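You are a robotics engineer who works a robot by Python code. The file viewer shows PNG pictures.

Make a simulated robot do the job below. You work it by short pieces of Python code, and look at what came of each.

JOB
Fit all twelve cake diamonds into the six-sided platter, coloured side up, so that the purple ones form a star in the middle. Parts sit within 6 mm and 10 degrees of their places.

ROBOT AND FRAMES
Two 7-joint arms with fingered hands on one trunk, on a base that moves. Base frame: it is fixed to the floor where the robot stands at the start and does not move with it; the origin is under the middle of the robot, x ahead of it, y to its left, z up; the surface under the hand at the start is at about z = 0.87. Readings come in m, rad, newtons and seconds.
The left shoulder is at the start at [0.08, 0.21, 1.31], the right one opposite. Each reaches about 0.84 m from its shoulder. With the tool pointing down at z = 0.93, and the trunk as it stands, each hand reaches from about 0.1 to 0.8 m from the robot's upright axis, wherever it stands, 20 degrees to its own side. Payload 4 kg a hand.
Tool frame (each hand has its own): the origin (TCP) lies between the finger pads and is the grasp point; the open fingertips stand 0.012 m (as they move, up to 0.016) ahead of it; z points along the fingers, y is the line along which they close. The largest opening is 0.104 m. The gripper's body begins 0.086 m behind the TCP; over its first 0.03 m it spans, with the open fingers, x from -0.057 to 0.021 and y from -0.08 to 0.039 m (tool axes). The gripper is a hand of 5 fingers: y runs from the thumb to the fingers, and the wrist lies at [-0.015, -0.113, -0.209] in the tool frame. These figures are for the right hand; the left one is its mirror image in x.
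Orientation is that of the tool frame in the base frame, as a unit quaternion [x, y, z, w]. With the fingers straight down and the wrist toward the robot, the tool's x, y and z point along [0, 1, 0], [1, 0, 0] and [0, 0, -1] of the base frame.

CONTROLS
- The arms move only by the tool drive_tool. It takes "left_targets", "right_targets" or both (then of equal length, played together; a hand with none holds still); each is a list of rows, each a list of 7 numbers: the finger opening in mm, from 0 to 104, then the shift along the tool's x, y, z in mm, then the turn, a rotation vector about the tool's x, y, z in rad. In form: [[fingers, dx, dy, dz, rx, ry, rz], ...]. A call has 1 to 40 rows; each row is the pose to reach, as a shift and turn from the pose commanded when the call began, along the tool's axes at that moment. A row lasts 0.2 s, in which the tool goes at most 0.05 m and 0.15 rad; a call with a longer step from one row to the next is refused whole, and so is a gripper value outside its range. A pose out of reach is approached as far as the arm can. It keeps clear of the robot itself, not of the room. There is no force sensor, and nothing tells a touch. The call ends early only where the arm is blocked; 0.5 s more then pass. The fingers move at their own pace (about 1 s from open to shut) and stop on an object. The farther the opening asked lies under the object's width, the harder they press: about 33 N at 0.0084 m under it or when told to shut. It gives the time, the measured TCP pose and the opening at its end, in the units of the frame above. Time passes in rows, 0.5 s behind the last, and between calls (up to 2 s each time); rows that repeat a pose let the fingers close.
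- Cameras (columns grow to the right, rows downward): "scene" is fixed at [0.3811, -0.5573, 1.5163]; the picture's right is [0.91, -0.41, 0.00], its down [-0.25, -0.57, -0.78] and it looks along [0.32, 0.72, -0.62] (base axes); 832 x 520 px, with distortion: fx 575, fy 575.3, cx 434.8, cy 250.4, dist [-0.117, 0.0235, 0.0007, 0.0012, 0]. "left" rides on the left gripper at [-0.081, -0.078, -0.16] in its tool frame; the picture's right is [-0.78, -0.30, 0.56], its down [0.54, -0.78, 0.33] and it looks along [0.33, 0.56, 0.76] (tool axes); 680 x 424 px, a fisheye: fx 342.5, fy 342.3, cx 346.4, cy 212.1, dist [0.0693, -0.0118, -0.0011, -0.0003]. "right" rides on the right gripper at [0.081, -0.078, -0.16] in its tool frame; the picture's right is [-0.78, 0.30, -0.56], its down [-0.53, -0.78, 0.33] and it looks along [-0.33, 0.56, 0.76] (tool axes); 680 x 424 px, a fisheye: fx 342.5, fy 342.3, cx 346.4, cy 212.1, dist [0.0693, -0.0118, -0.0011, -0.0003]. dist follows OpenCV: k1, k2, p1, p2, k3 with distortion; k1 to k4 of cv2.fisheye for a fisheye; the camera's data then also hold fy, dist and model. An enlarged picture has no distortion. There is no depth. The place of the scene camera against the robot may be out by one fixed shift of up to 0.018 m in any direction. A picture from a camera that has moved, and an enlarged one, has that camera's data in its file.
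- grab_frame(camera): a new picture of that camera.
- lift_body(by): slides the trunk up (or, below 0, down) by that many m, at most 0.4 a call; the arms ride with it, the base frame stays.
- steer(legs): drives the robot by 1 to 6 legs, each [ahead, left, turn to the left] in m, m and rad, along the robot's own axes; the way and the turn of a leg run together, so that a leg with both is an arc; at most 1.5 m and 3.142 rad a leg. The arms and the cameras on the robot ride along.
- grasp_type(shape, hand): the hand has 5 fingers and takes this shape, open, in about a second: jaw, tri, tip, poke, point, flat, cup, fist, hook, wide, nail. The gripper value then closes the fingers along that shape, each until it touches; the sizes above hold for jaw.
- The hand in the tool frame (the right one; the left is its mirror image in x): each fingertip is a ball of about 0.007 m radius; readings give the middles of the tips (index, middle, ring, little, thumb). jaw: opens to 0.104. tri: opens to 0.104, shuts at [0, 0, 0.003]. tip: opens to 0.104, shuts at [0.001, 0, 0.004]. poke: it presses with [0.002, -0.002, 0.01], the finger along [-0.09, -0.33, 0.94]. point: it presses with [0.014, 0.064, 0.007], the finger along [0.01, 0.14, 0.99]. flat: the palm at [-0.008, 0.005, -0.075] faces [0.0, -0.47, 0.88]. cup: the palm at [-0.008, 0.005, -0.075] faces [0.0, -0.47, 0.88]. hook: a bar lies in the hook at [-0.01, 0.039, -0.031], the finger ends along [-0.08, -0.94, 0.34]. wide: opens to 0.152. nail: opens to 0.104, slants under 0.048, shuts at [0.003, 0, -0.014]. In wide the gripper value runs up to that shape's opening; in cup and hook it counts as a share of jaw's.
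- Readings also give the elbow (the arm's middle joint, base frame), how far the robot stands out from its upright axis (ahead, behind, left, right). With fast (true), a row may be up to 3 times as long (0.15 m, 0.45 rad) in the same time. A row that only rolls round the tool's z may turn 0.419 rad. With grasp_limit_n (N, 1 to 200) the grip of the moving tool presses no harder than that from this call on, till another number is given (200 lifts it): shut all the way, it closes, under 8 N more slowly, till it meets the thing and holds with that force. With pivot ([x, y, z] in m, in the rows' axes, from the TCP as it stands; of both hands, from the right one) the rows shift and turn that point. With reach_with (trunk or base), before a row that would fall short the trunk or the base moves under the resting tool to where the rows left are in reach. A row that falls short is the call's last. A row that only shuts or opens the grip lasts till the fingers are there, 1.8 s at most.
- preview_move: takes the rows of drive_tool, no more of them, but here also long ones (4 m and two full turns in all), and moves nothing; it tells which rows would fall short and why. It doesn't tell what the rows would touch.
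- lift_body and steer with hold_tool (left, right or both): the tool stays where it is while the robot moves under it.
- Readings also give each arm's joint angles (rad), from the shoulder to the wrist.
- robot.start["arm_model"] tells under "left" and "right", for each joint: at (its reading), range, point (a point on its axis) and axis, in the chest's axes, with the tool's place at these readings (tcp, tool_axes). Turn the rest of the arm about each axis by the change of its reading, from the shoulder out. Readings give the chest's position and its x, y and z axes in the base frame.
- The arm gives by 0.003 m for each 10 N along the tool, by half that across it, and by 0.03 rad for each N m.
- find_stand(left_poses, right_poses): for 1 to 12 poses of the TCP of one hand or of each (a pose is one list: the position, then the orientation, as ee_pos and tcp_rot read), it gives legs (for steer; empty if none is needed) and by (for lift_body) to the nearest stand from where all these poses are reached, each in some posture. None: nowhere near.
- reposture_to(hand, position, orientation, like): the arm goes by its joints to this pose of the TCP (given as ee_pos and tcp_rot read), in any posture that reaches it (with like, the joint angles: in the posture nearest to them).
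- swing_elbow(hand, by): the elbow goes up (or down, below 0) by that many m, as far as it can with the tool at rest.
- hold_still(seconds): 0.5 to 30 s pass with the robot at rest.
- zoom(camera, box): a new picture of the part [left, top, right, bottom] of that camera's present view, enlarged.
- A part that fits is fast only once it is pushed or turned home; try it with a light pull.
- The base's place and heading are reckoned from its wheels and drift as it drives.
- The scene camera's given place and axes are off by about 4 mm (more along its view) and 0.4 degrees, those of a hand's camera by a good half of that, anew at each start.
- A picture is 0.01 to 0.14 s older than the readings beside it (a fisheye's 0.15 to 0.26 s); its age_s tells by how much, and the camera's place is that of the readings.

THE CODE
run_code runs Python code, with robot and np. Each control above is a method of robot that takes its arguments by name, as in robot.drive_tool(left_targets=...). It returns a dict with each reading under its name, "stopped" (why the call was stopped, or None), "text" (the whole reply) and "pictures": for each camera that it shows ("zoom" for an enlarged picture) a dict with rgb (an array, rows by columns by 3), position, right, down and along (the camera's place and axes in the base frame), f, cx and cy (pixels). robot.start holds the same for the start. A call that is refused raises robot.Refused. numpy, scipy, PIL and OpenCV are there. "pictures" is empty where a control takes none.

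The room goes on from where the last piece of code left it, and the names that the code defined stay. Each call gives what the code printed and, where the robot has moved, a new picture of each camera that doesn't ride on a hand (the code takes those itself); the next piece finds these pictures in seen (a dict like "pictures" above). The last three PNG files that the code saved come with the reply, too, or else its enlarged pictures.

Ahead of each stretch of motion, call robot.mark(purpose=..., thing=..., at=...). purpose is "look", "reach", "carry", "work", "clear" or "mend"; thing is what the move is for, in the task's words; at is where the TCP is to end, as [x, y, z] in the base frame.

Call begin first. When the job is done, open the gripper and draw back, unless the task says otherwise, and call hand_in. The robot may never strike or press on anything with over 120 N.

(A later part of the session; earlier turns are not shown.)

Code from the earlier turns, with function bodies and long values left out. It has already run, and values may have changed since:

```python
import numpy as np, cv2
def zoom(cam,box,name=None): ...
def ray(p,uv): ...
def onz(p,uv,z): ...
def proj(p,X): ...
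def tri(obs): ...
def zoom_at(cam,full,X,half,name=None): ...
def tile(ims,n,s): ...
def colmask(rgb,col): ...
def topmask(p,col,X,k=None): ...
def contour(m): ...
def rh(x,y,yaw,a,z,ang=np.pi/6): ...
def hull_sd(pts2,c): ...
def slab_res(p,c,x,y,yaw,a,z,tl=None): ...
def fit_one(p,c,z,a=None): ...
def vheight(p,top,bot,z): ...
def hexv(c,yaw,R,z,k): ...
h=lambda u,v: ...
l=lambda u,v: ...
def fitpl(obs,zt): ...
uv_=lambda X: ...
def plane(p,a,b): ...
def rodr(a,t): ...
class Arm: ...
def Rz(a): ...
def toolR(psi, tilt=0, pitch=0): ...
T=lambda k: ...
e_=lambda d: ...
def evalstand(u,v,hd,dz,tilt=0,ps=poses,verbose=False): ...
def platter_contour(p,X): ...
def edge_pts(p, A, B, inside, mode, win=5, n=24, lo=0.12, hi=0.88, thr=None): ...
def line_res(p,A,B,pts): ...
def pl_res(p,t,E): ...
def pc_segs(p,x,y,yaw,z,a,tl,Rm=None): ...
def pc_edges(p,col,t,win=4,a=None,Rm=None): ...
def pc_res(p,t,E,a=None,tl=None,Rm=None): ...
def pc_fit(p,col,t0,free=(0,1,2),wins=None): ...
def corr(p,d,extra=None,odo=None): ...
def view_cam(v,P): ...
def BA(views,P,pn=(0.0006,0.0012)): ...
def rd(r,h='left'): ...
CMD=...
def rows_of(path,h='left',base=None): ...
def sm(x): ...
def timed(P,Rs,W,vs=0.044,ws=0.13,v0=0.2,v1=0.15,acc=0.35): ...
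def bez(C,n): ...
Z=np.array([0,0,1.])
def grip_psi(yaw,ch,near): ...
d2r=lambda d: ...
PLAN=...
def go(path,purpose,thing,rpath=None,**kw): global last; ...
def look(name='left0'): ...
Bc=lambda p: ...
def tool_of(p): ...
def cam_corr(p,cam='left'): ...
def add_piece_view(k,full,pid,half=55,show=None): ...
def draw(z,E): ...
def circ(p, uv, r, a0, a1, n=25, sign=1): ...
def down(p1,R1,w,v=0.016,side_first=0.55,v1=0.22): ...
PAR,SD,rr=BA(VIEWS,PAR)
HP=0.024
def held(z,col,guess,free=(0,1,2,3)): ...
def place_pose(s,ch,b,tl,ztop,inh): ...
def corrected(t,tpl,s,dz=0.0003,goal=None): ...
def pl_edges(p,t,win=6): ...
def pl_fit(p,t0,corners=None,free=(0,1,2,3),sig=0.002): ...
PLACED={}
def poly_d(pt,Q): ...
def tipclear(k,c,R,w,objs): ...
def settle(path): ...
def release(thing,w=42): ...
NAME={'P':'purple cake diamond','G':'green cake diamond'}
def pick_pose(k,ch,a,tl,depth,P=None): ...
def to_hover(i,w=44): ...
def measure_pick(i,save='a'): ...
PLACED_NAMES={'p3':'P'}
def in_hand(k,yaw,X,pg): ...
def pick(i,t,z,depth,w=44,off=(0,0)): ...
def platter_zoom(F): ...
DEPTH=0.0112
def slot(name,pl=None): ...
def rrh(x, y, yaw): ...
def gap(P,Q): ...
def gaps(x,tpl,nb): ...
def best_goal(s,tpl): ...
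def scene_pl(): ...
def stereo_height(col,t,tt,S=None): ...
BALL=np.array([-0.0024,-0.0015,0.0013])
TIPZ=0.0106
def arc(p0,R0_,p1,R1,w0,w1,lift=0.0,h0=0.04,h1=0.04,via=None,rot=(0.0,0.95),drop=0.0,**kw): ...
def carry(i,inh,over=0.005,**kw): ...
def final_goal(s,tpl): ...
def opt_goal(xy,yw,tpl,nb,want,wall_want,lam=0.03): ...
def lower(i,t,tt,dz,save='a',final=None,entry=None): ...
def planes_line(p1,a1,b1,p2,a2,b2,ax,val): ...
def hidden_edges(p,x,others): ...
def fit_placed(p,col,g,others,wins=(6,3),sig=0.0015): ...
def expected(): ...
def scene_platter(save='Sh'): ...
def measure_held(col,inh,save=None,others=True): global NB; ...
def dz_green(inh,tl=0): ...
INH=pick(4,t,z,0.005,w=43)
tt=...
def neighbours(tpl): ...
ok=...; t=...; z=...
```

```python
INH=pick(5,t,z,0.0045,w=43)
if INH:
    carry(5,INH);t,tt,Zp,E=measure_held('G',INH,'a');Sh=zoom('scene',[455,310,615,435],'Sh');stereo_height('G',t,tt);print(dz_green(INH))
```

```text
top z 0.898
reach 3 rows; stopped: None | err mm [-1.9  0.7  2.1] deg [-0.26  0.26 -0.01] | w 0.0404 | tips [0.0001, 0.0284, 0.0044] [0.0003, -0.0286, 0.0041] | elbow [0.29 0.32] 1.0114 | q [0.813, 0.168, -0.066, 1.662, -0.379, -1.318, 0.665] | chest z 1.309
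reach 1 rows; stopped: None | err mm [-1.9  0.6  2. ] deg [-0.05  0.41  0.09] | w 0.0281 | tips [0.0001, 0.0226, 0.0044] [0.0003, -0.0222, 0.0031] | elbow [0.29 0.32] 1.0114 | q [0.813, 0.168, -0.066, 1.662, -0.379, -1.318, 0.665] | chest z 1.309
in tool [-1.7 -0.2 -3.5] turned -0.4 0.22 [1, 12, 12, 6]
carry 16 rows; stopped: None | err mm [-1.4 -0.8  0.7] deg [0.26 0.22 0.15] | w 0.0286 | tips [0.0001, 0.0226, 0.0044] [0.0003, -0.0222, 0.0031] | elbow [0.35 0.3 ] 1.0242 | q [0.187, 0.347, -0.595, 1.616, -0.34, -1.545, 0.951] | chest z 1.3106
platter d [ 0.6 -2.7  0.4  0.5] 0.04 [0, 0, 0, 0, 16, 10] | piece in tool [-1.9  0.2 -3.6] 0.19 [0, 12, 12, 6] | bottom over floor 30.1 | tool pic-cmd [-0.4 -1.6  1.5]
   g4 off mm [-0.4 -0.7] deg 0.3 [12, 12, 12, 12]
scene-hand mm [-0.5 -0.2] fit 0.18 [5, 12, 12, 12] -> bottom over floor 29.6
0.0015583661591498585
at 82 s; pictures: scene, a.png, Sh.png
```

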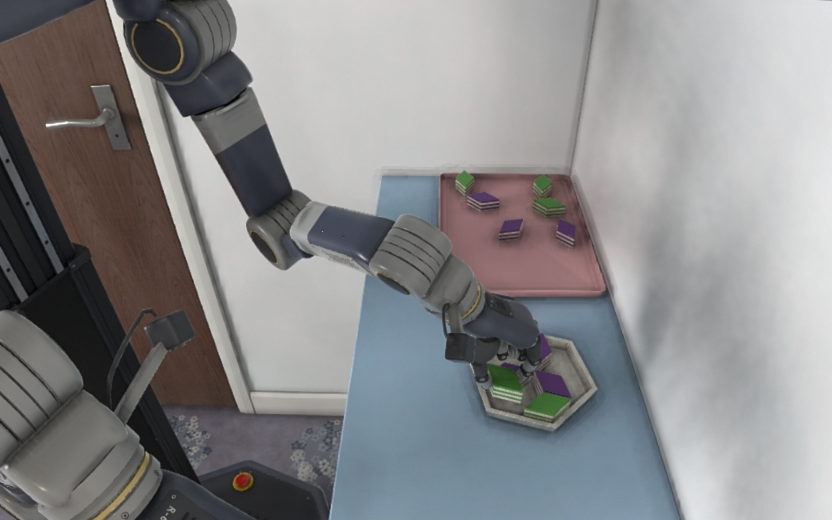

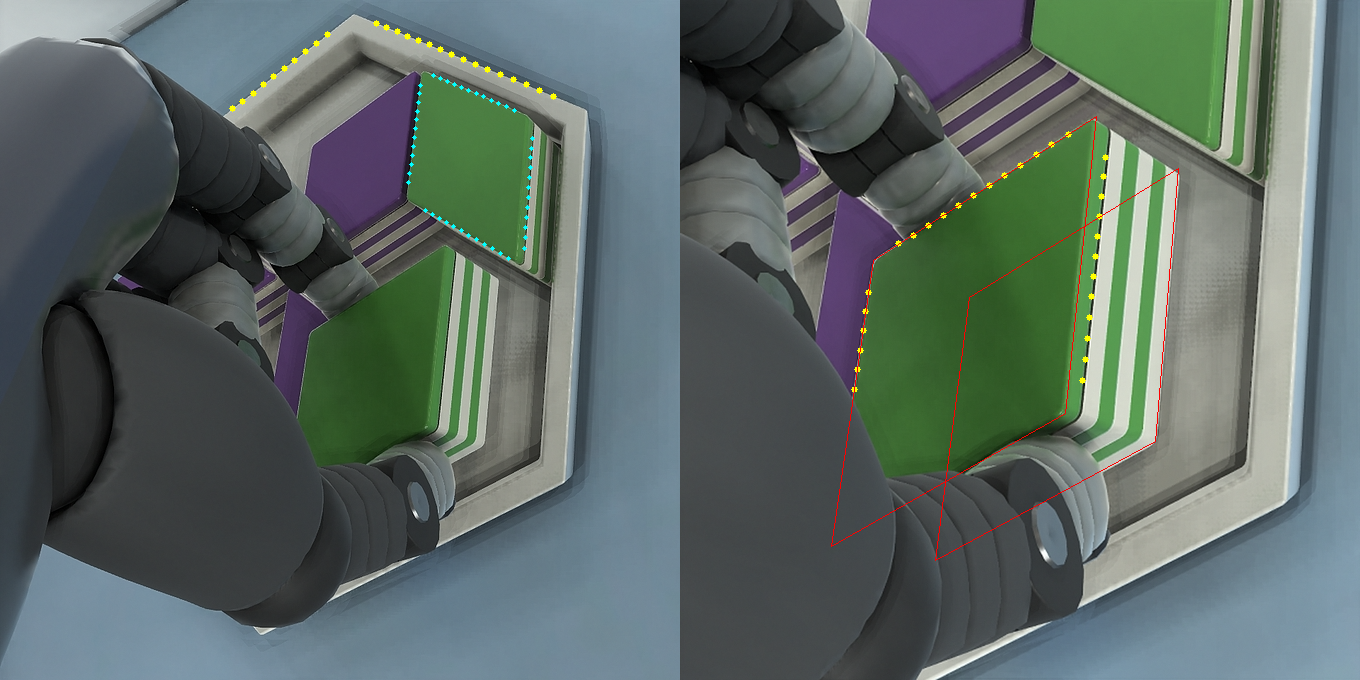

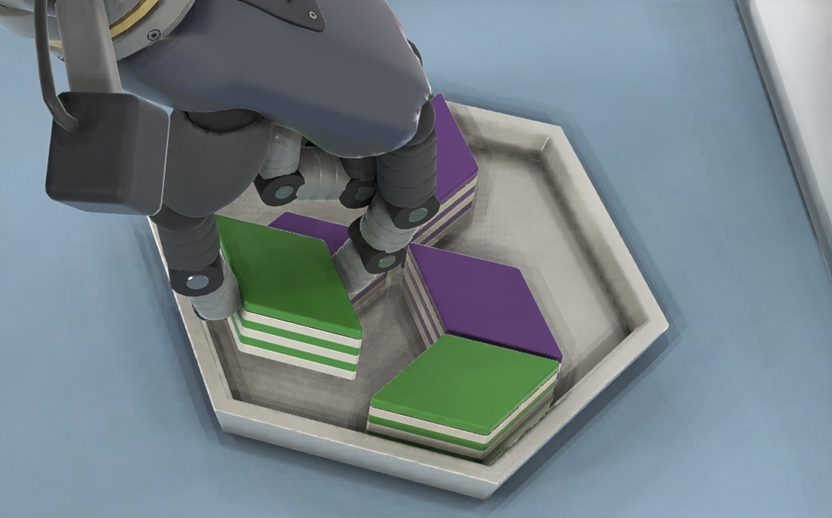

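```python
ok=lower(5,t,tt,0.0012,save='b');print(ok)
if ok:
    release(NAME['G'],41);PLACED_NAMES['g3']='G'
    to_hover(6,w=43);t,z,E,ok=measure_pick(6);S=scene_platter()
```

```text
goal shift [0. 0.] 0.0 gaps {'p3': 1.8, 'g4': 4.9, 'w2': 1.1, 'w3': 1.1}
  goal shift [-0.6 -0.7] -0.3 gaps {'p3': 2.8, 'g4': 4.8, 'w2': 0.6, 'w3': 0.1}
  height seen/commanded 30.1 29.5
  entry shift [-0.2 -1.7]
carry 5 rows; stopped: None | err mm [-1.3  1.3  2. ] deg [ 0.07 -0.09 -0.03] | w 0.0289 | tips [0.0001, 0.0226, 0.0044] [0.0003, -0.0222, 0.0031] | elbow [0.34 0.31] 1.0188 | q [0.197, 0.3, -0.597, 1.562, -0.368, -1.443, 0.97] | chest z 1.3107
  in tool now [-1.9  0.2 -3.7] 0.19
True
clear 1 rows; stopped: None | err mm [-0.9  1.3  1.2] deg [ 0.15 -0.18 -0.03] | w 0.0408 | tips [-0.0001, 0.0268, 0.0042] [0.0, -0.0276, 0.0031] | elbow [0.34 0.31] 1.0188 | q [0.197, 0.3, -0.599, 1.562, -0.368, -1.443, 0.972] | chest z 1.3106
G4 tip clearance [(31.3, 'G5'), (37.6, 'P2')]
reach 15 rows; stopped: None | err mm [-3.1 -1.2 -0.6] deg [-0.25  0.05 -0.09] | w 0.0423 | tips [-0.0004, 0.0278, 0.0037] [0.0003, -0.0294, 0.0031] | elbow [0.41 0.4 ] 1.0626 | q [0.892, 0.675, -0.182, 1.051, -0.094, -1.105, 0.354] | chest z 1.3094
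G4 d mm [-0.1 -0.9  0.6] deg 0.0 res 0.07 [8, 12, 12, 12] | tool pic-cmd [-1.9 -0.  -0.5]
platter moved [-0.  -0.1 -0.1]
p3 off mm [-0.1 -0.1] deg -0.5 True [0, 12, 12, 12]
g1 off mm [ 2.1 -0.7] deg -0.0 True [12, 0, 12, 12]
p1 off mm [-0.9 -0.3] deg 0.2 True [12, 12, 12, 0]
p5 off mm [-0.7 -0.5] deg -0.2 True [12, 12, 12, 0]
g4 off mm [-0.7 -0.3] deg 0.2 True [12, 12, 12, 12]
g3 off mm [0.1 1.7] deg 0.1 True [12, 12, 12, 12]
at 88 s; pictures: scene, b.png, a.png, Sh.png
```

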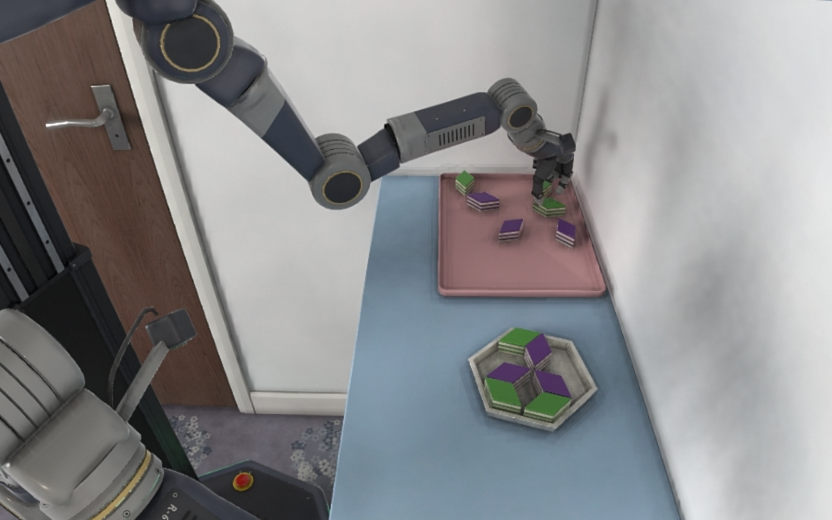

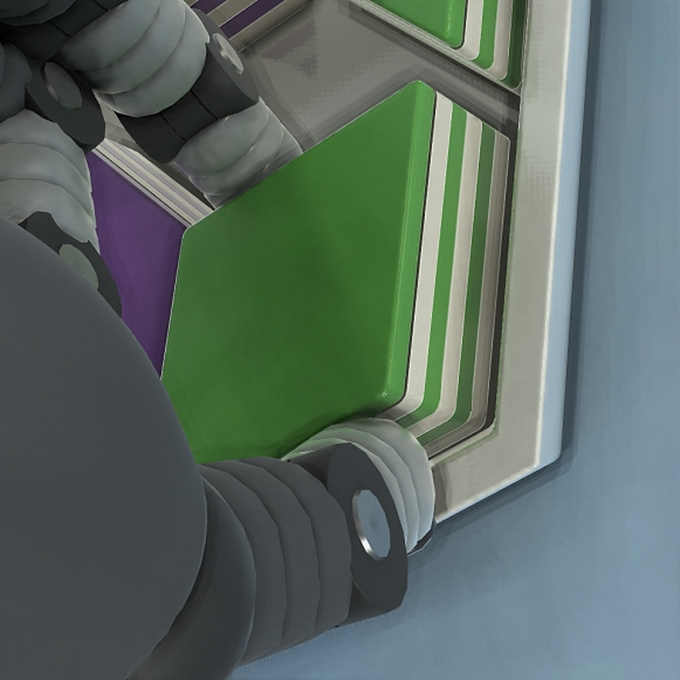

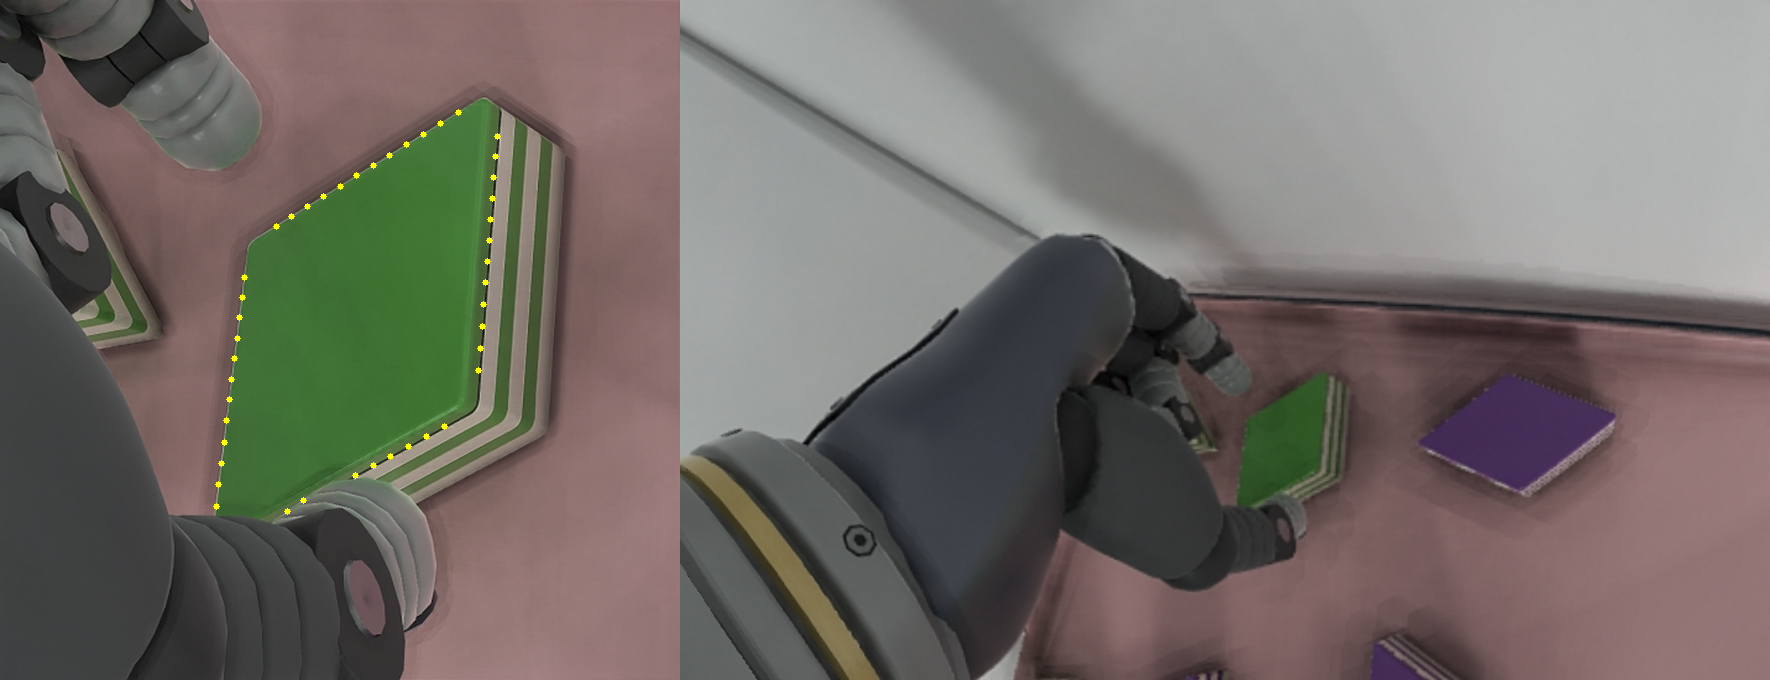

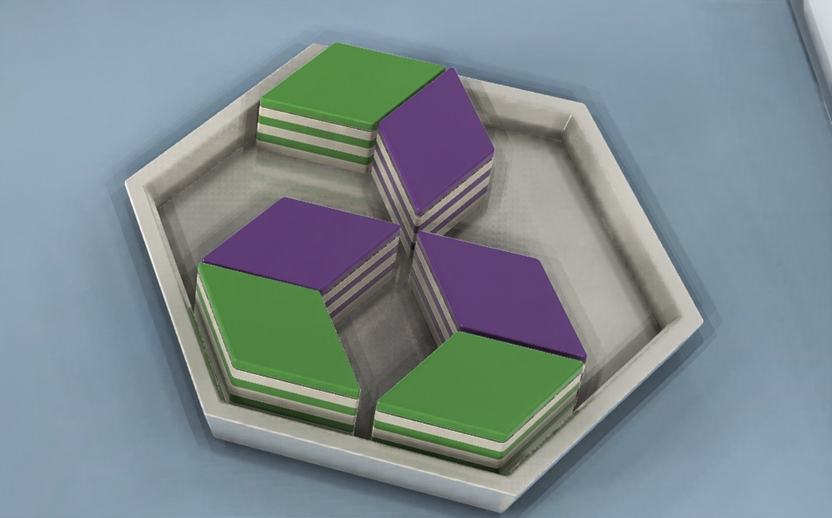

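```python
INH=pick(6,t,z,0.0045,w=43)
if INH:
    carry(6,INH);t,tt,Zp,E=measure_held('G',INH);print('rel',(t[:2]-slot('g5',tt)[0])*1000)
    r=robot.hold_still(seconds=0.5);last=r;print(rd(r)[0]-CMD['left'][0],r['left_joint angles'])
    t,tt,Zp,E=measure_held('G',INH,'a');print('rel',(t[:2]-slot('g5',tt)[0])*1000)
    Sh=zoom('scene',[465,310,625,435],'Sh');stereo_height('G',t,tt);print(dz_green(INH))
```

```text
top z 0.8997
reach 3 rows; stopped: None | err mm [-2.2 -0.4  0.1] deg [-0.25  0.05 -0.12] | w 0.0423 | tips [-0.0004, 0.0278, 0.0037] [0.0003, -0.0294, 0.0031] | elbow [0.41 0.4 ] 1.0634 | q [0.887, 0.674, -0.18, 0.988, -0.101, -1.04, 0.365] | chest z 1.3094
reach 1 rows; stopped: None | err mm [-1.4 -0.2  0.4] deg [-0.25  0.05 -0.12] | w 0.0305 | tips [0.0, 0.0207, 0.0039] [-0.0001, -0.0229, 0.0032] | elbow [0.41 0.4 ] 1.0641 | q [0.887, 0.672, -0.18, 0.988, -0.101, -1.04, 0.367] | chest z 1.3094
in tool [-1.1 -2.6 -3.4] turned 0.2 0.05 [0, 12, 12, 6]
carry 20 rows; stopped: None | err mm [-3.  -0.6  0.6] deg [-0.15  0.21  0.05] | w 0.0285 | tips [0.0, 0.0207, 0.0039] [-0.0001, -0.0229, 0.0032] | elbow [0.42 0.34] 1.058 | q [0.469, 0.623, -0.49, 1.225, 0.585, -1.204, -0.492] | chest z 1.3105
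platter d [ 0.7  2.3 -1.2  1.3] 0.08 [14, 0, 16, 16, 10, 6] | piece in tool [-0.9 -1.5 -2.2] 0.27 [0, 12, 12, 6] | bottom over floor 28.0 | tool pic-cmd [-0.8  0.8  1.5]
   p3 off mm [-0.6 -0.4] deg -0.7 [12, 12, 0, 12]
   p1 off mm [-0.  -0.1] deg 0.6 [9, 12, 11, 0]
   p5 off mm [-0.7 -0.7] deg -0.2 [12, 12, 12, 12]
   g4 off mm [-0.8 -0.8] deg 0.2 [0, 9, 12, 12]
   g3 off mm [-0.1  1. ] deg 1.0 [12, 0, 10, 12]
rel [-0.8229 -2.4265]
[-0.0031 -0.0006  0.0005] [0.469, 0.623, -0.49, 1.225, 0.585, -1.204, -0.492]
platter d [ 0.2  1.5 -1.4  1.3] 0.08 [14, 1, 16, 16, 10, 6] | piece in tool [-0.9 -1.5 -2.2] 0.26 [0, 12, 12, 6] | bottom over floor 28.0 | tool pic-cmd [-0.8  0.8  1.5]
   p3 off mm [-0.6 -0.4] deg -0.7 [12, 11, 0, 12]
   p1 off mm [-0.  -0.1] deg 0.6 [8, 12, 11, 0]
   p5 off mm [-0.7 -0.7] deg -0.2 [12, 12, 12, 12]
   g4 off mm [-0.8 -0.8] deg 0.3 [0, 11, 12, 12]
   g3 off mm [-0.1  1. ] deg 1.0 [12, 0, 9, 12]
rel [-0.4232 -1.6785]
scene-hand mm [-0.   0.5] fit 0.19 [12, 12, 7, 12] -> bottom over floor 28.4
0.0015046458654319958
at 96 s; pictures: scene, a.png, Sh.png
```

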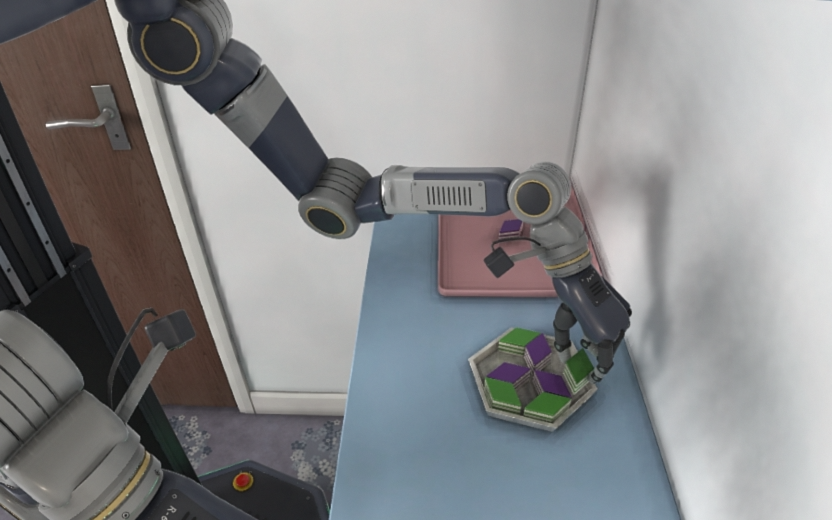

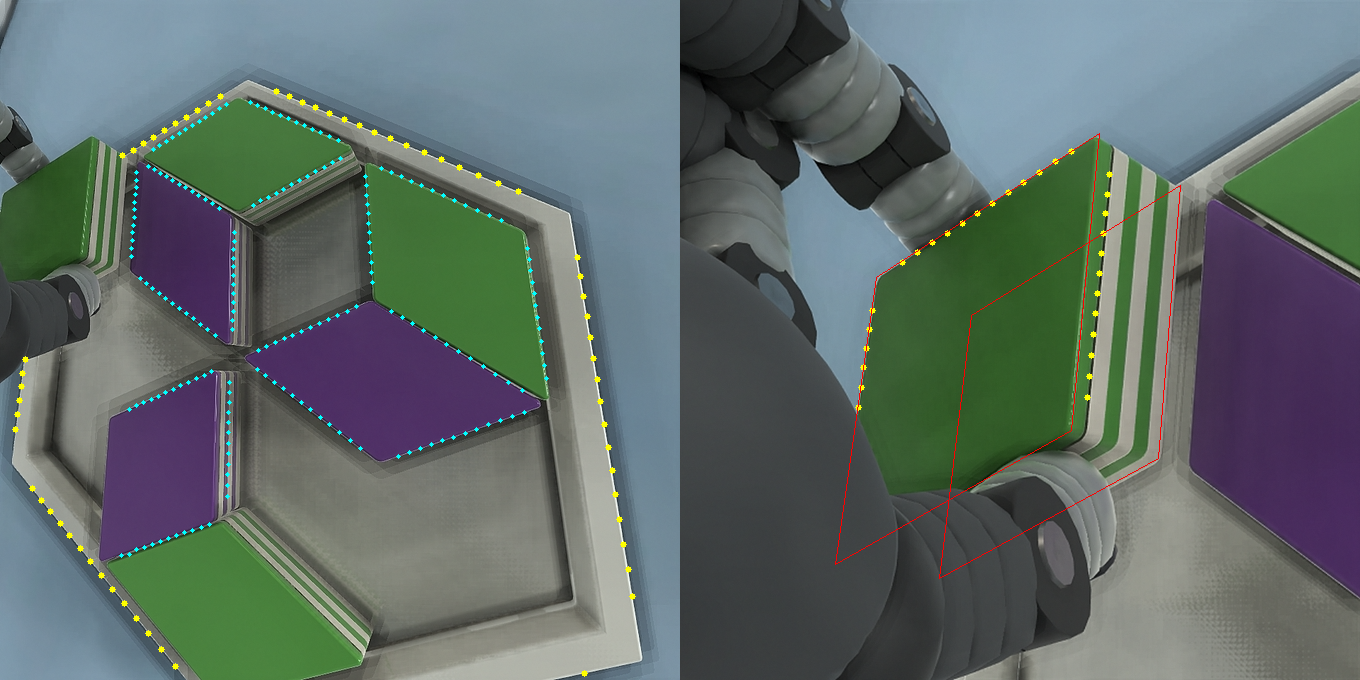

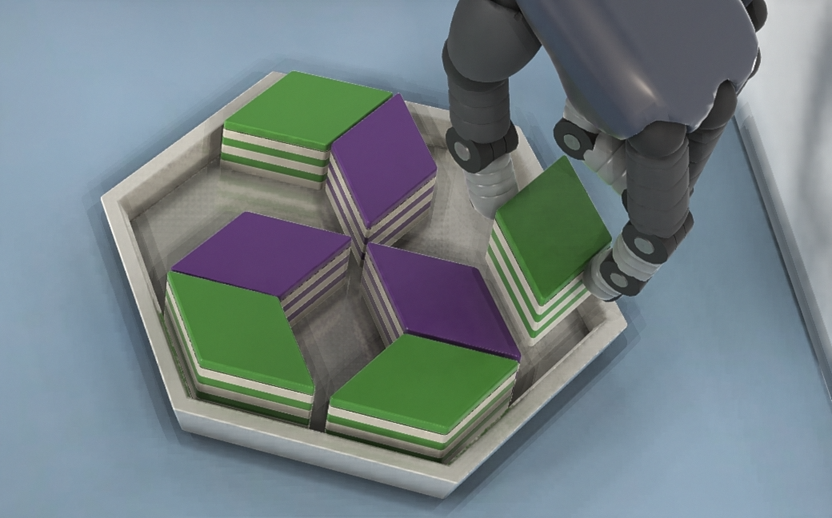

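```python
ok=lower(6,t,tt,0.0008,save='b');print(ok)
if ok:
    release(NAME['G'],41);PLACED_NAMES['g5']='G'
    to_hover(7,w=43);t,z,E,ok=measure_pick(7);S=scene_platter()
```

```text
goal shift [0. 0.] 0.0 gaps {'p5': 2.7, 'w4': 1.1, 'w5': 1.1}
  goal shift [ 0.1 -0. ] -0.0 gaps {'p5': 2.8, 'w4': 1.1, 'w5': 1.0}
  height seen/commanded 28.0 29.5
  entry shift [0.7 1.5]
carry 5 rows; stopped: None | err mm [-1.5  0.8  0.8] deg [-0.15  0.21 -0.03] | w 0.0285 | tips [0.0, 0.0207, 0.0039] [-0.0001, -0.0229, 0.0032] | elbow [0.42 0.33] 1.0521 | q [0.469, 0.595, -0.489, 1.169, 0.59, -1.136, -0.539] | chest z 1.3105
  in tool now [-4.5 -1.6 -2.4] 0.19
False
at 97 s; pictures: scene, b.png
```

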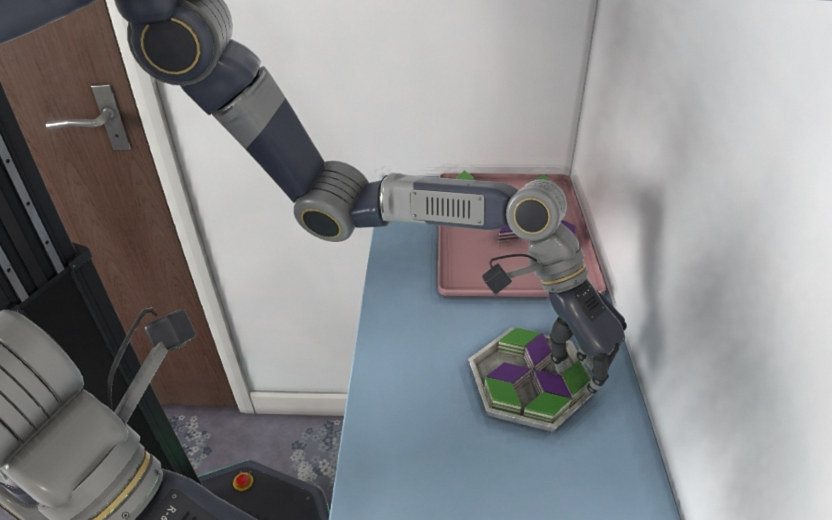

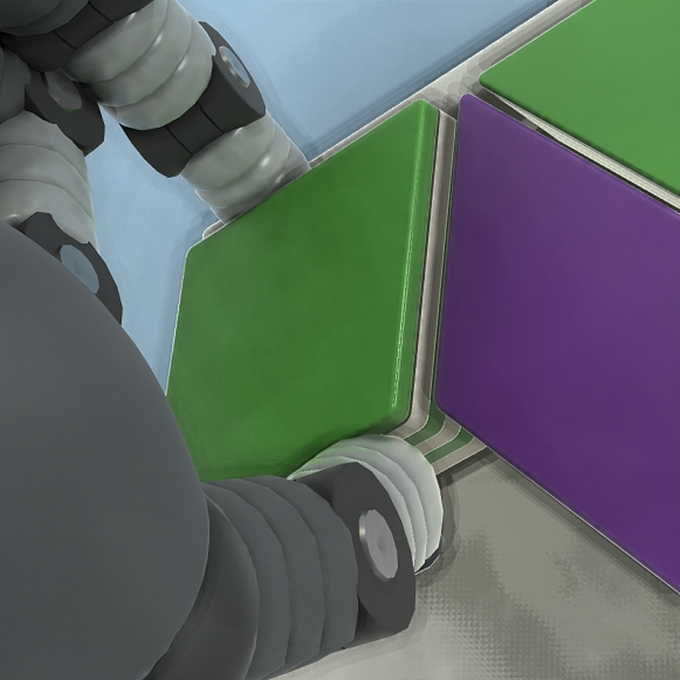

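```python
t,tt,Zp,E=measure_held('G',INH,'a');print('rel',(t[:2]-slot('g5',tt)[0])*1000)
Sh=zoom('scene',[490,335,620,420],'Sh');stereo_height('G',t,tt)
```

```text
platter d [ 1.6  0.4 -2.8 -3.5] 0.1 [14, 0, 16, 16, 14, 3] | piece in tool [-4.5 -1.7 -2.5] 0.15 [1, 12, 12, 0] | bottom over floor 4.0 | tool pic-cmd [0.6 0.2 0.1]
   p3 off mm [-0.6 -0.4] deg -0.5 [12, 12, 0, 12]
   p1 off mm [-0.5 -0.2] deg 0.6 [9, 12, 12, 0]
   p5 off mm [-0.8 -0.7] deg -0.2 [12, 12, 12, 12]
   g4 off mm [-0.9 -0.7] deg 0.2 [0, 12, 12, 12]
   g3 off mm [-0.2  1.1] deg 0.9 [12, 0, 10, 12]
rel [-3.2803 -0.4225]
scene-hand mm [ 1.8 -0. ] fit 0.48 [11, 12, 7, 12] -> bottom over floor 5.4
at 97 s; pictures: a.png, Sh.png
```

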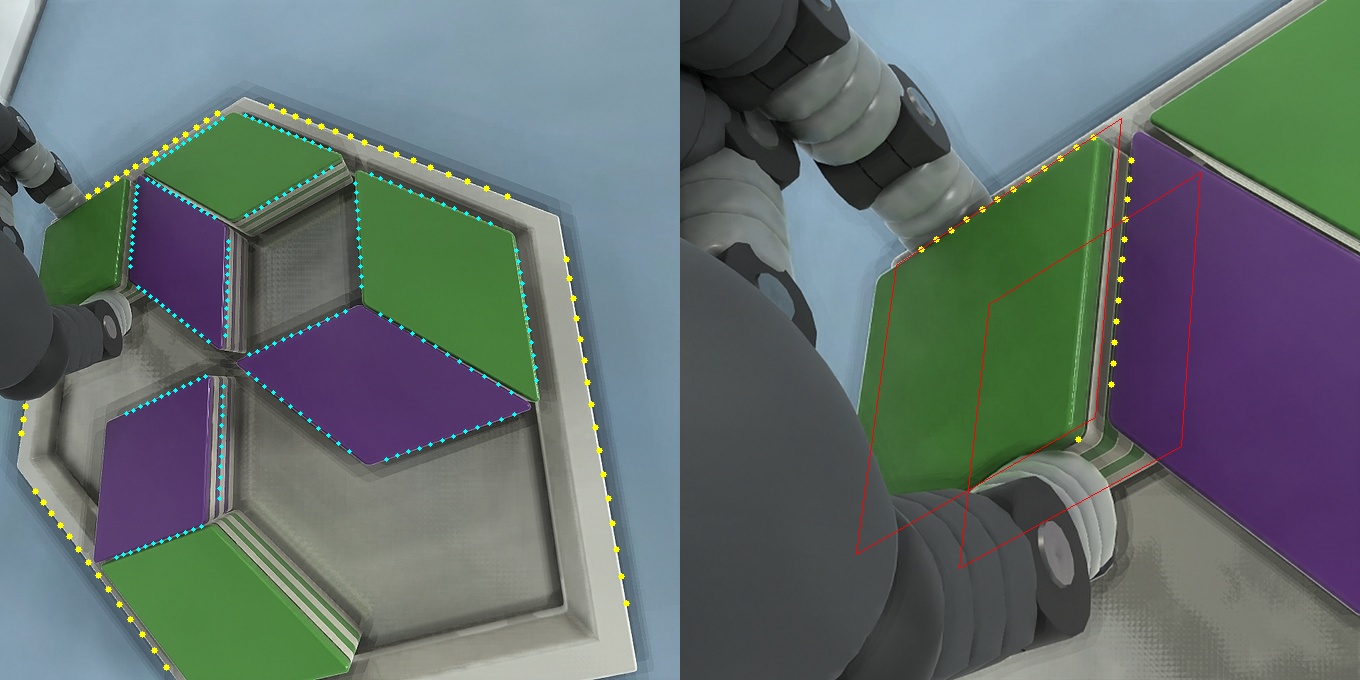

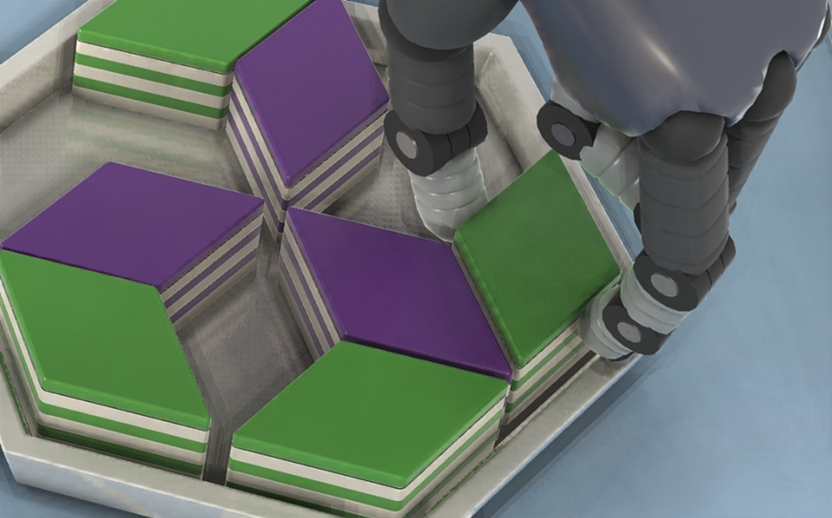

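```python
release(NAME['G'],41);PLACED_NAMES['g5']='G'
to_hover(7,w=43);t,z,E,ok=measure_pick(7);S=scene_platter()
```

```text
clear 1 rows; stopped: None | err mm [-2.   0.7  0.1] deg [-0.06  0.34  0.21] | w 0.0416 | tips [0.0001, 0.028, 0.0044] [-0.0002, -0.0273, 0.0031] | elbow [0.42 0.33] 1.0521 | q [0.469, 0.593, -0.489, 1.168, 0.588, -1.134, -0.539] | chest z 1.3105
G5 tip clearance [(130.5, 'P2'), (80.5, 'P5')]
reach 17 rows; stopped: None | err mm [-0.4  0.4 -1.6] deg [ 0.01  0.32 -0.07] | w 0.043 | tips [0.0001, 0.028, 0.0044] [0.0001, -0.0288, 0.0025] | elbow [0.43 0.45] 1.0956 | q [1.066, 0.859, -0.154, 0.75, 0.302, -0.986, -0.312] | chest z 1.3097
G5 d mm [-0.8 -1.5  0.6] deg 0.4 res 0.01 [12, 11, 12, 12] | tool pic-cmd [ 0.  -1.  -0.8]
platter moved [-0.  -0.1 -0. ]
p3 off mm [-0.1 -0.1] deg -0.5 True [0, 12, 12, 12]
g1 off mm [ 2.  -0.8] deg -0.0 True [12, 0, 12, 12]
p1 off mm [-0.9 -0.3] deg 0.3 True [12, 12, 12, 0]
p5 off mm [-0.6 -0.5] deg 0.0 True [12, 12, 12, 0]
g4 off mm [-0.7 -0.3] deg 0.2 True [12, 12, 12, 12]
g3 off mm [0.1 1.7] deg 0.1 True [12, 12, 12, 12]
g5 off mm [-0.2  2.3] deg -1.1 True [12, 0, 12, 12]
at 103 s; pictures: scene, a.png, Sh.png
```

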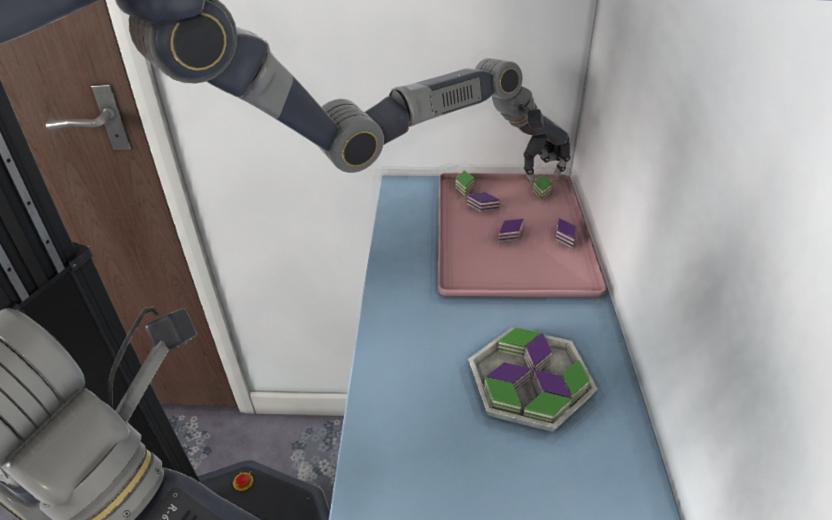

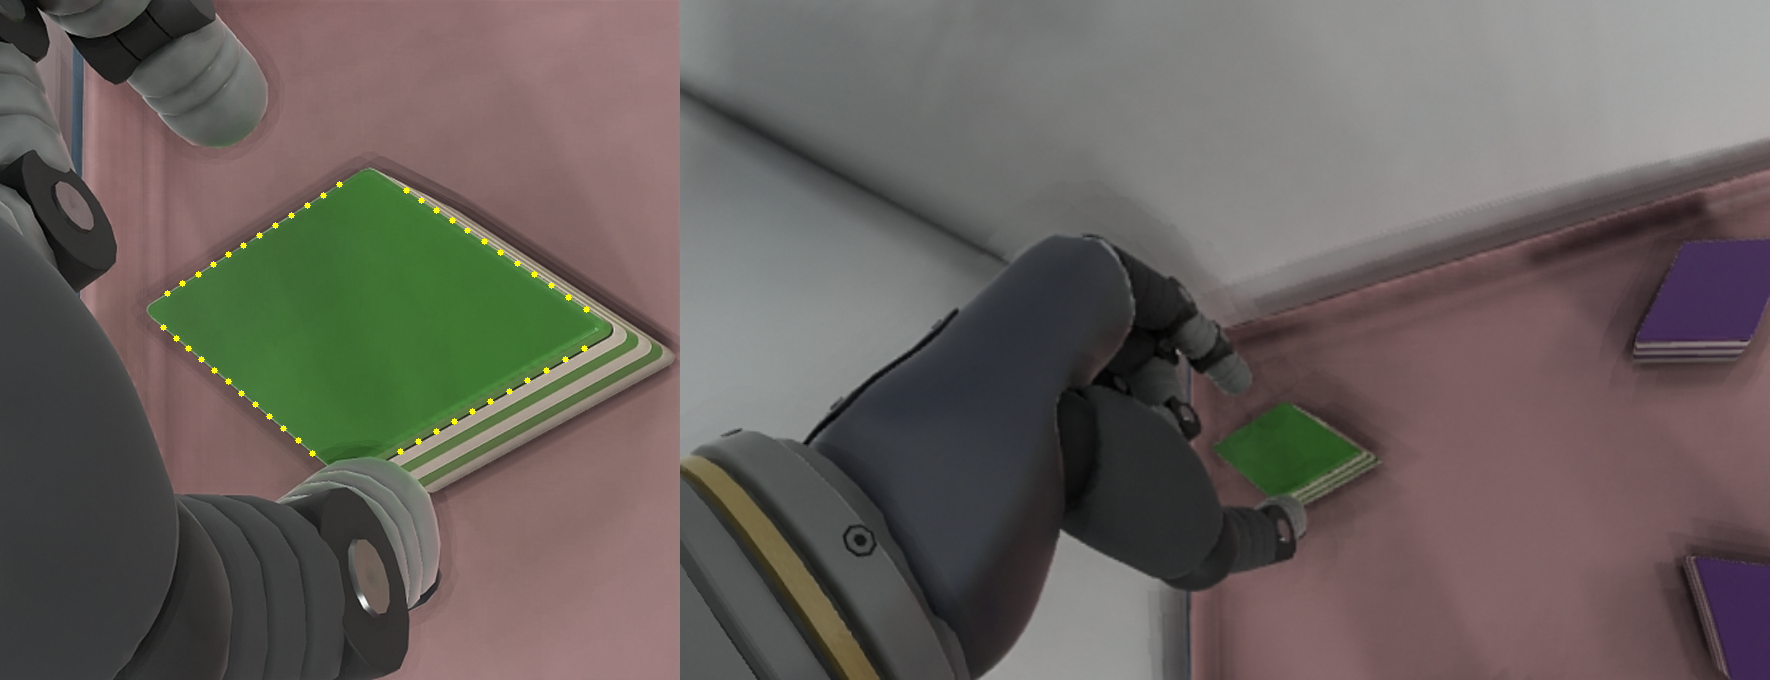

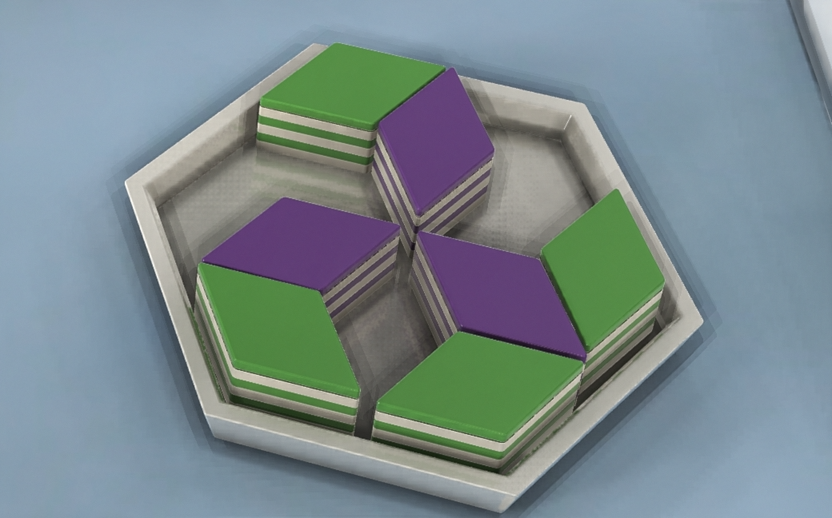

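```python
def lower(i,t,tt,dz,save='a',final=None,entry=None,wall=0.8):
    k,s=PLAN[i][:2];nb=neighbours(tt);xy,yw=final_goal(s,tt)
    fin=final if final is not None else opt_goal(xy,yw,tt,nb,0.6,wall)
    ent=entry if entry is not None else opt_goal(fin[:2],fin[2],tt,nb,2.8,-2.0)
    p0,R0_=CMD['left'];hv=t[3]-HP-tt[3]+DEPTH
    hc=(p0+R0_@INH['p'])[2]+0.0005-HP-(PAR['pl'][3]-DEPTH)
    hnow=0.7*hv+0.3*hc;print('  height seen/commanded',round(hv*1000,1),round(hc*1000,1))
    def pose(x,hh):
        dy=(x[2]-t[2]+np.pi/2)%np.pi-np.pi/2;sh=np.r_[x[:2]-t[:2],hh-hnow];assert np.linalg.norm(sh[:2])<0.007 and abs(dy)<0.15
        return (p0+sh,Rz(dy)@R0_,0)
    print('  entry shift',((ent[:2]-t[:2])*1000).round(1))
    hs=[(0.0265,0),(0.019,0),(0.010,0.8),(0.004,1),(dz,1)]
    path=[pose(ent+(fin-ent)*f,hh) for hh,f in hs]
    Z0=zoom('left',[300,205,430,345]);tp,tR=tool_of(Z0);X=tp+tR@INH['p'];d=tR@INH['d']
    t0_,_,_=held(Z0,k[0],[X[0],X[1],np.arctan2(d[1],d[0]),X[2]]);pin0=tR.T@(t0_[[0,1,3]]-tp);d0=tR.T@[np.cos(t0_[2]),np.sin(t0_[2]),0]
    r=go(path,'carry',NAME[k[0]])
    Zt=zoom('left',[300,205,430,345],save);tp,tR=tool_of(Zt);X=tp+tR@pin0;d=tR@d0
    t2,E2,e2=pc_fit(cam_corr(Zt),k[0],[X[0],X[1],np.arctan2(d[1],d[0]),X[2]],wins=(7,4))
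    if t2 is None: print('no fit');return False
    pin=tR.T@(t2[[0,1,3]]-tp);print('  moved in hand',((pin-pin0)*1000).round(1),round(e2,2),[len(x) for x in E2])
    return (not r['stopped']) and rd(r)[0][2]-path[-1][0][2]<0.004 and np.linalg.norm(pin-pin0)<0.001 and e2<0.6
def carry(i,inh,over=0.005,**kw):
    k,s,ch,a,b,tl=PLAN[i]
    ph,Rh=place_pose(s,ch,b,tl,PAR['pl'][3]-DEPTH+2*HP+over,inh)
    path=arc(*CMD['left'],ph+Z*0.005,Rh,0,0,lift=0.028,h0=0.035,h1=0.022,drop=0.008,rot=(0.06,0.92),v0=0.15,v1=0.1,acc=0.25,**kw)
    path=path+[(ph+Z*0.002,Rh,0),(ph+Z*0.0005,Rh,0),(ph,Rh,0)]
    pv=robot.preview_move(left_targets=rows_of(path))['text'];assert 'every row is in reach' in pv,pv
    return go(path,'carry',NAME[k[0]])
INH=pick(7,t,z,0.0045,w=43)
if INH:
    carry(7,INH);t,tt,Zp,E=measure_held('G',INH,'a');print('rel',(t[:2]-slot('g2',tt)[0])*1000)
    Sh=zoom('scene',[450,310,610,435],'Sh');stereo_height('G',t,tt);print(dz_green(INH))
```

```text
top z 0.9001
reach 3 rows; stopped: None | err mm [-1.4  0.4 -0.7] deg [-0.16  0.   -0.06] | w 0.043 | tips [0.0001, 0.028, 0.0044] [0.0001, -0.0288, 0.0025] | elbow [0.42 0.45] 1.0909 | q [1.063, 0.836, -0.147, 0.716, 0.305, -0.925, -0.325] | chest z 1.3097
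reach 1 rows; stopped: None | err mm [-1.3 -0.  -1. ] deg [-0.16  0.   -0.06] | w 0.0298 | tips [-0.0009, 0.0201, 0.004] [0.0001, -0.0232, 0.0031] | elbow [0.42 0.45] 1.0909 | q [1.063, 0.836, -0.147, 0.716, 0.305, -0.923, -0.323] | chest z 1.3097
in tool [-1.3 -2.4 -3.8] turned 0.3 0.03 [6, 7, 12, 8]
carry 19 rows; stopped: None | err mm [ 0.  -0.   0.3] deg [-0.22  0.27  0.08] | w 0.0271 | tips [0.0003, 0.0199, 0.0038] [0.0002, -0.0234, 0.0027] | elbow [0.3  0.32] 1.0138 | q [0.36, 0.188, -0.564, 1.777, -0.342, -1.464, 0.75] | chest z 1.3104
platter d [ 1.  -1.8 -1.4  1.2] 0.07 [4, 0, 0, 16, 16, 8] | piece in tool [-1.1 -2.3 -3.3] 0.41 [6, 7, 12, 5] | bottom over floor 29.2 | tool pic-cmd [-0.6 -0.2  1.8]
   p3 off mm [ 0.  -0.2] deg -0.8 [0, 12, 12, 12]
   p1 off mm [-3.2 -1.5] deg -0.1 [0, 12, 11, 0]
   p5 off mm [-0.5 -0.6] deg 0.2 [12, 12, 12, 0]
   g4 off mm [-0.6 -0.6] deg 0.3 [12, 9, 12, 12]
   g3 off mm [0.1 1.4] deg 0.4 [12, 12, 12, 12]
   g5 off mm [-0.1  1.8] deg -1.8 [9, 0, 12, 12]
rel [-1.4244  1.7512]
scene-hand mm [ 0.9 -0. ] fit 0.27 [12, 8, 12, 11] -> bottom over floor 29.6
0.001856441885839527
at 109 s; pictures: scene, a.png, Sh.png
```

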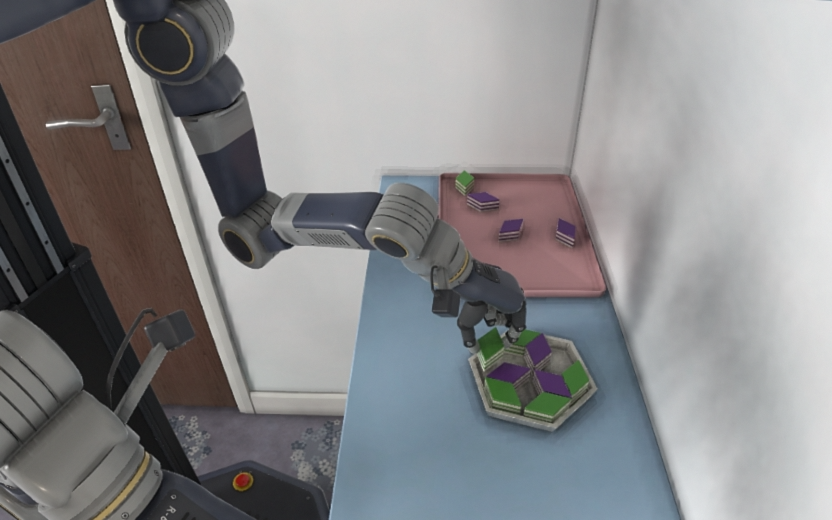

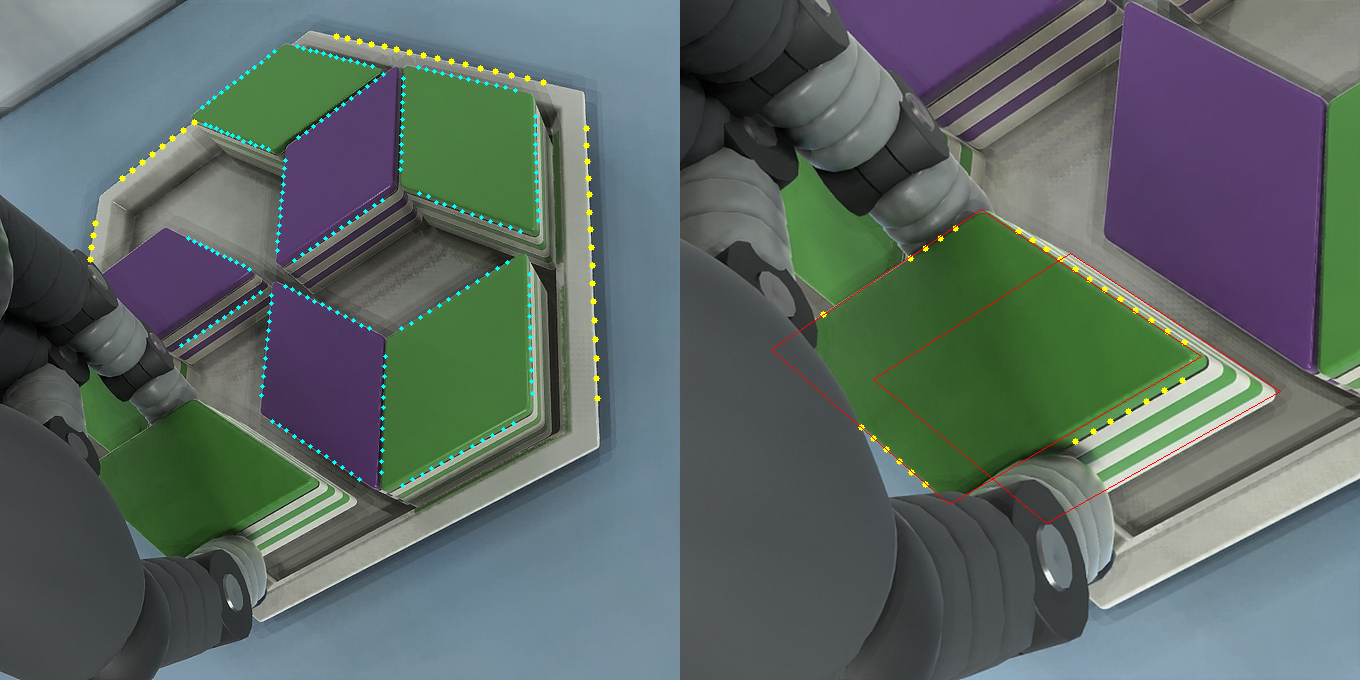

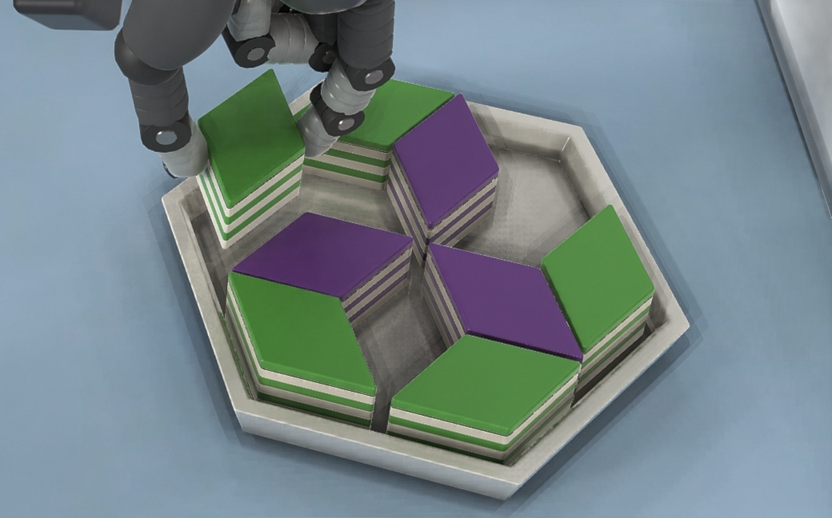

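```python
t[0]+=0.0004
ok=lower(7,t,tt,0.0012,save='b');print(ok)
if ok:
    release(NAME['G'],41);PLACED_NAMES['g2']='G'
    to_hover(8,w=43);t,z,E,ok=measure_pick(8);S=scene_platter()
```

```text
goal shift [0. 0.] 0.0 gaps {'p3': 2.0, 'g3': 3.4, 'w1': 1.1, 'w2': 1.1}
  goal shift [-0.1  0.5] -0.5 gaps {'p3': 2.8, 'g3': 4.0, 'w1': 0.5, 'w2': 0.7}
  height seen/commanded 29.2 29.5
  entry shift [ 0.7 -1.1]
carry 5 rows; stopped: None | err mm [-2.   0.2  0.9] deg [-0.22  0.27  0.28] | w 0.0276 | tips [0.0003, 0.0199, 0.0038] [0.0015, -0.0241, 0.003] | elbow [0.29 0.32] 1.0114 | q [0.363, 0.15, -0.56, 1.714, -0.36, -1.372, 0.766] | chest z 1.3104
  moved in hand [ 0.8  0.2 -0. ] 0.13 [6, 7, 12, 10]
True
clear 1 rows; stopped: None | err mm [-1.9  0.3  1.1] deg [-0.06  0.25  0.28] | w 0.0414 | tips [-0.0005, 0.028, 0.0043] [0.0001, -0.0285, 0.0035] | elbow [0.29 0.32] 1.0114 | q [0.363, 0.15, -0.56, 1.714, -0.36, -1.372, 0.764] | chest z 1.3103
G6 tip clearance [(60.7, 'P5'), (46.3, 'P5')]
reach 15 rows; stopped: None | err mm [-2.1 -0.6  0.3] deg [-0.19  0.09  0.31] | w 0.0425 | tips [-0.0005, 0.028, 0.0043] [-0.0001, -0.0287, 0.0033] | elbow [0.33 0.38] 1.0259 | q [1.136, 0.391, -0.056, 1.45, -0.073, -1.159, -0.271] | chest z 1.3092
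G6 d mm [-0.7 -0.9  1.4] deg 0.2 res 0.14 [12, 12, 12, 12] | tool pic-cmd [-0.9  1.3  1.1]
platter moved [-0.  -0.1 -0.3]
p3 off mm [-0.1 -0.1] deg -0.6 True [0, 12, 12, 12]
g1 off mm [ 2.1 -0.7] deg -0.1 True [12, 0, 12, 12]
p1 off mm [-0.8 -0.3] deg 0.3 True [12, 12, 12, 0]
p5 off mm [-0.6 -0.5] deg 0.0 True [12, 12, 12, 0]
g4 off mm [-0.7 -0.3] deg 0.2 True [12, 12, 12, 12]
g3 off mm [0.1 1.7] deg 0.1 True [12, 12, 12, 12]
g5 off mm [-0.2  2.3] deg -1.1 True [12, 0, 12, 12]
g2 off mm [-0.4  0.7] deg -2.2 True [0, 12, 12, 12]
at 116 s; pictures: scene, b.png, a.png, Sh.png
```

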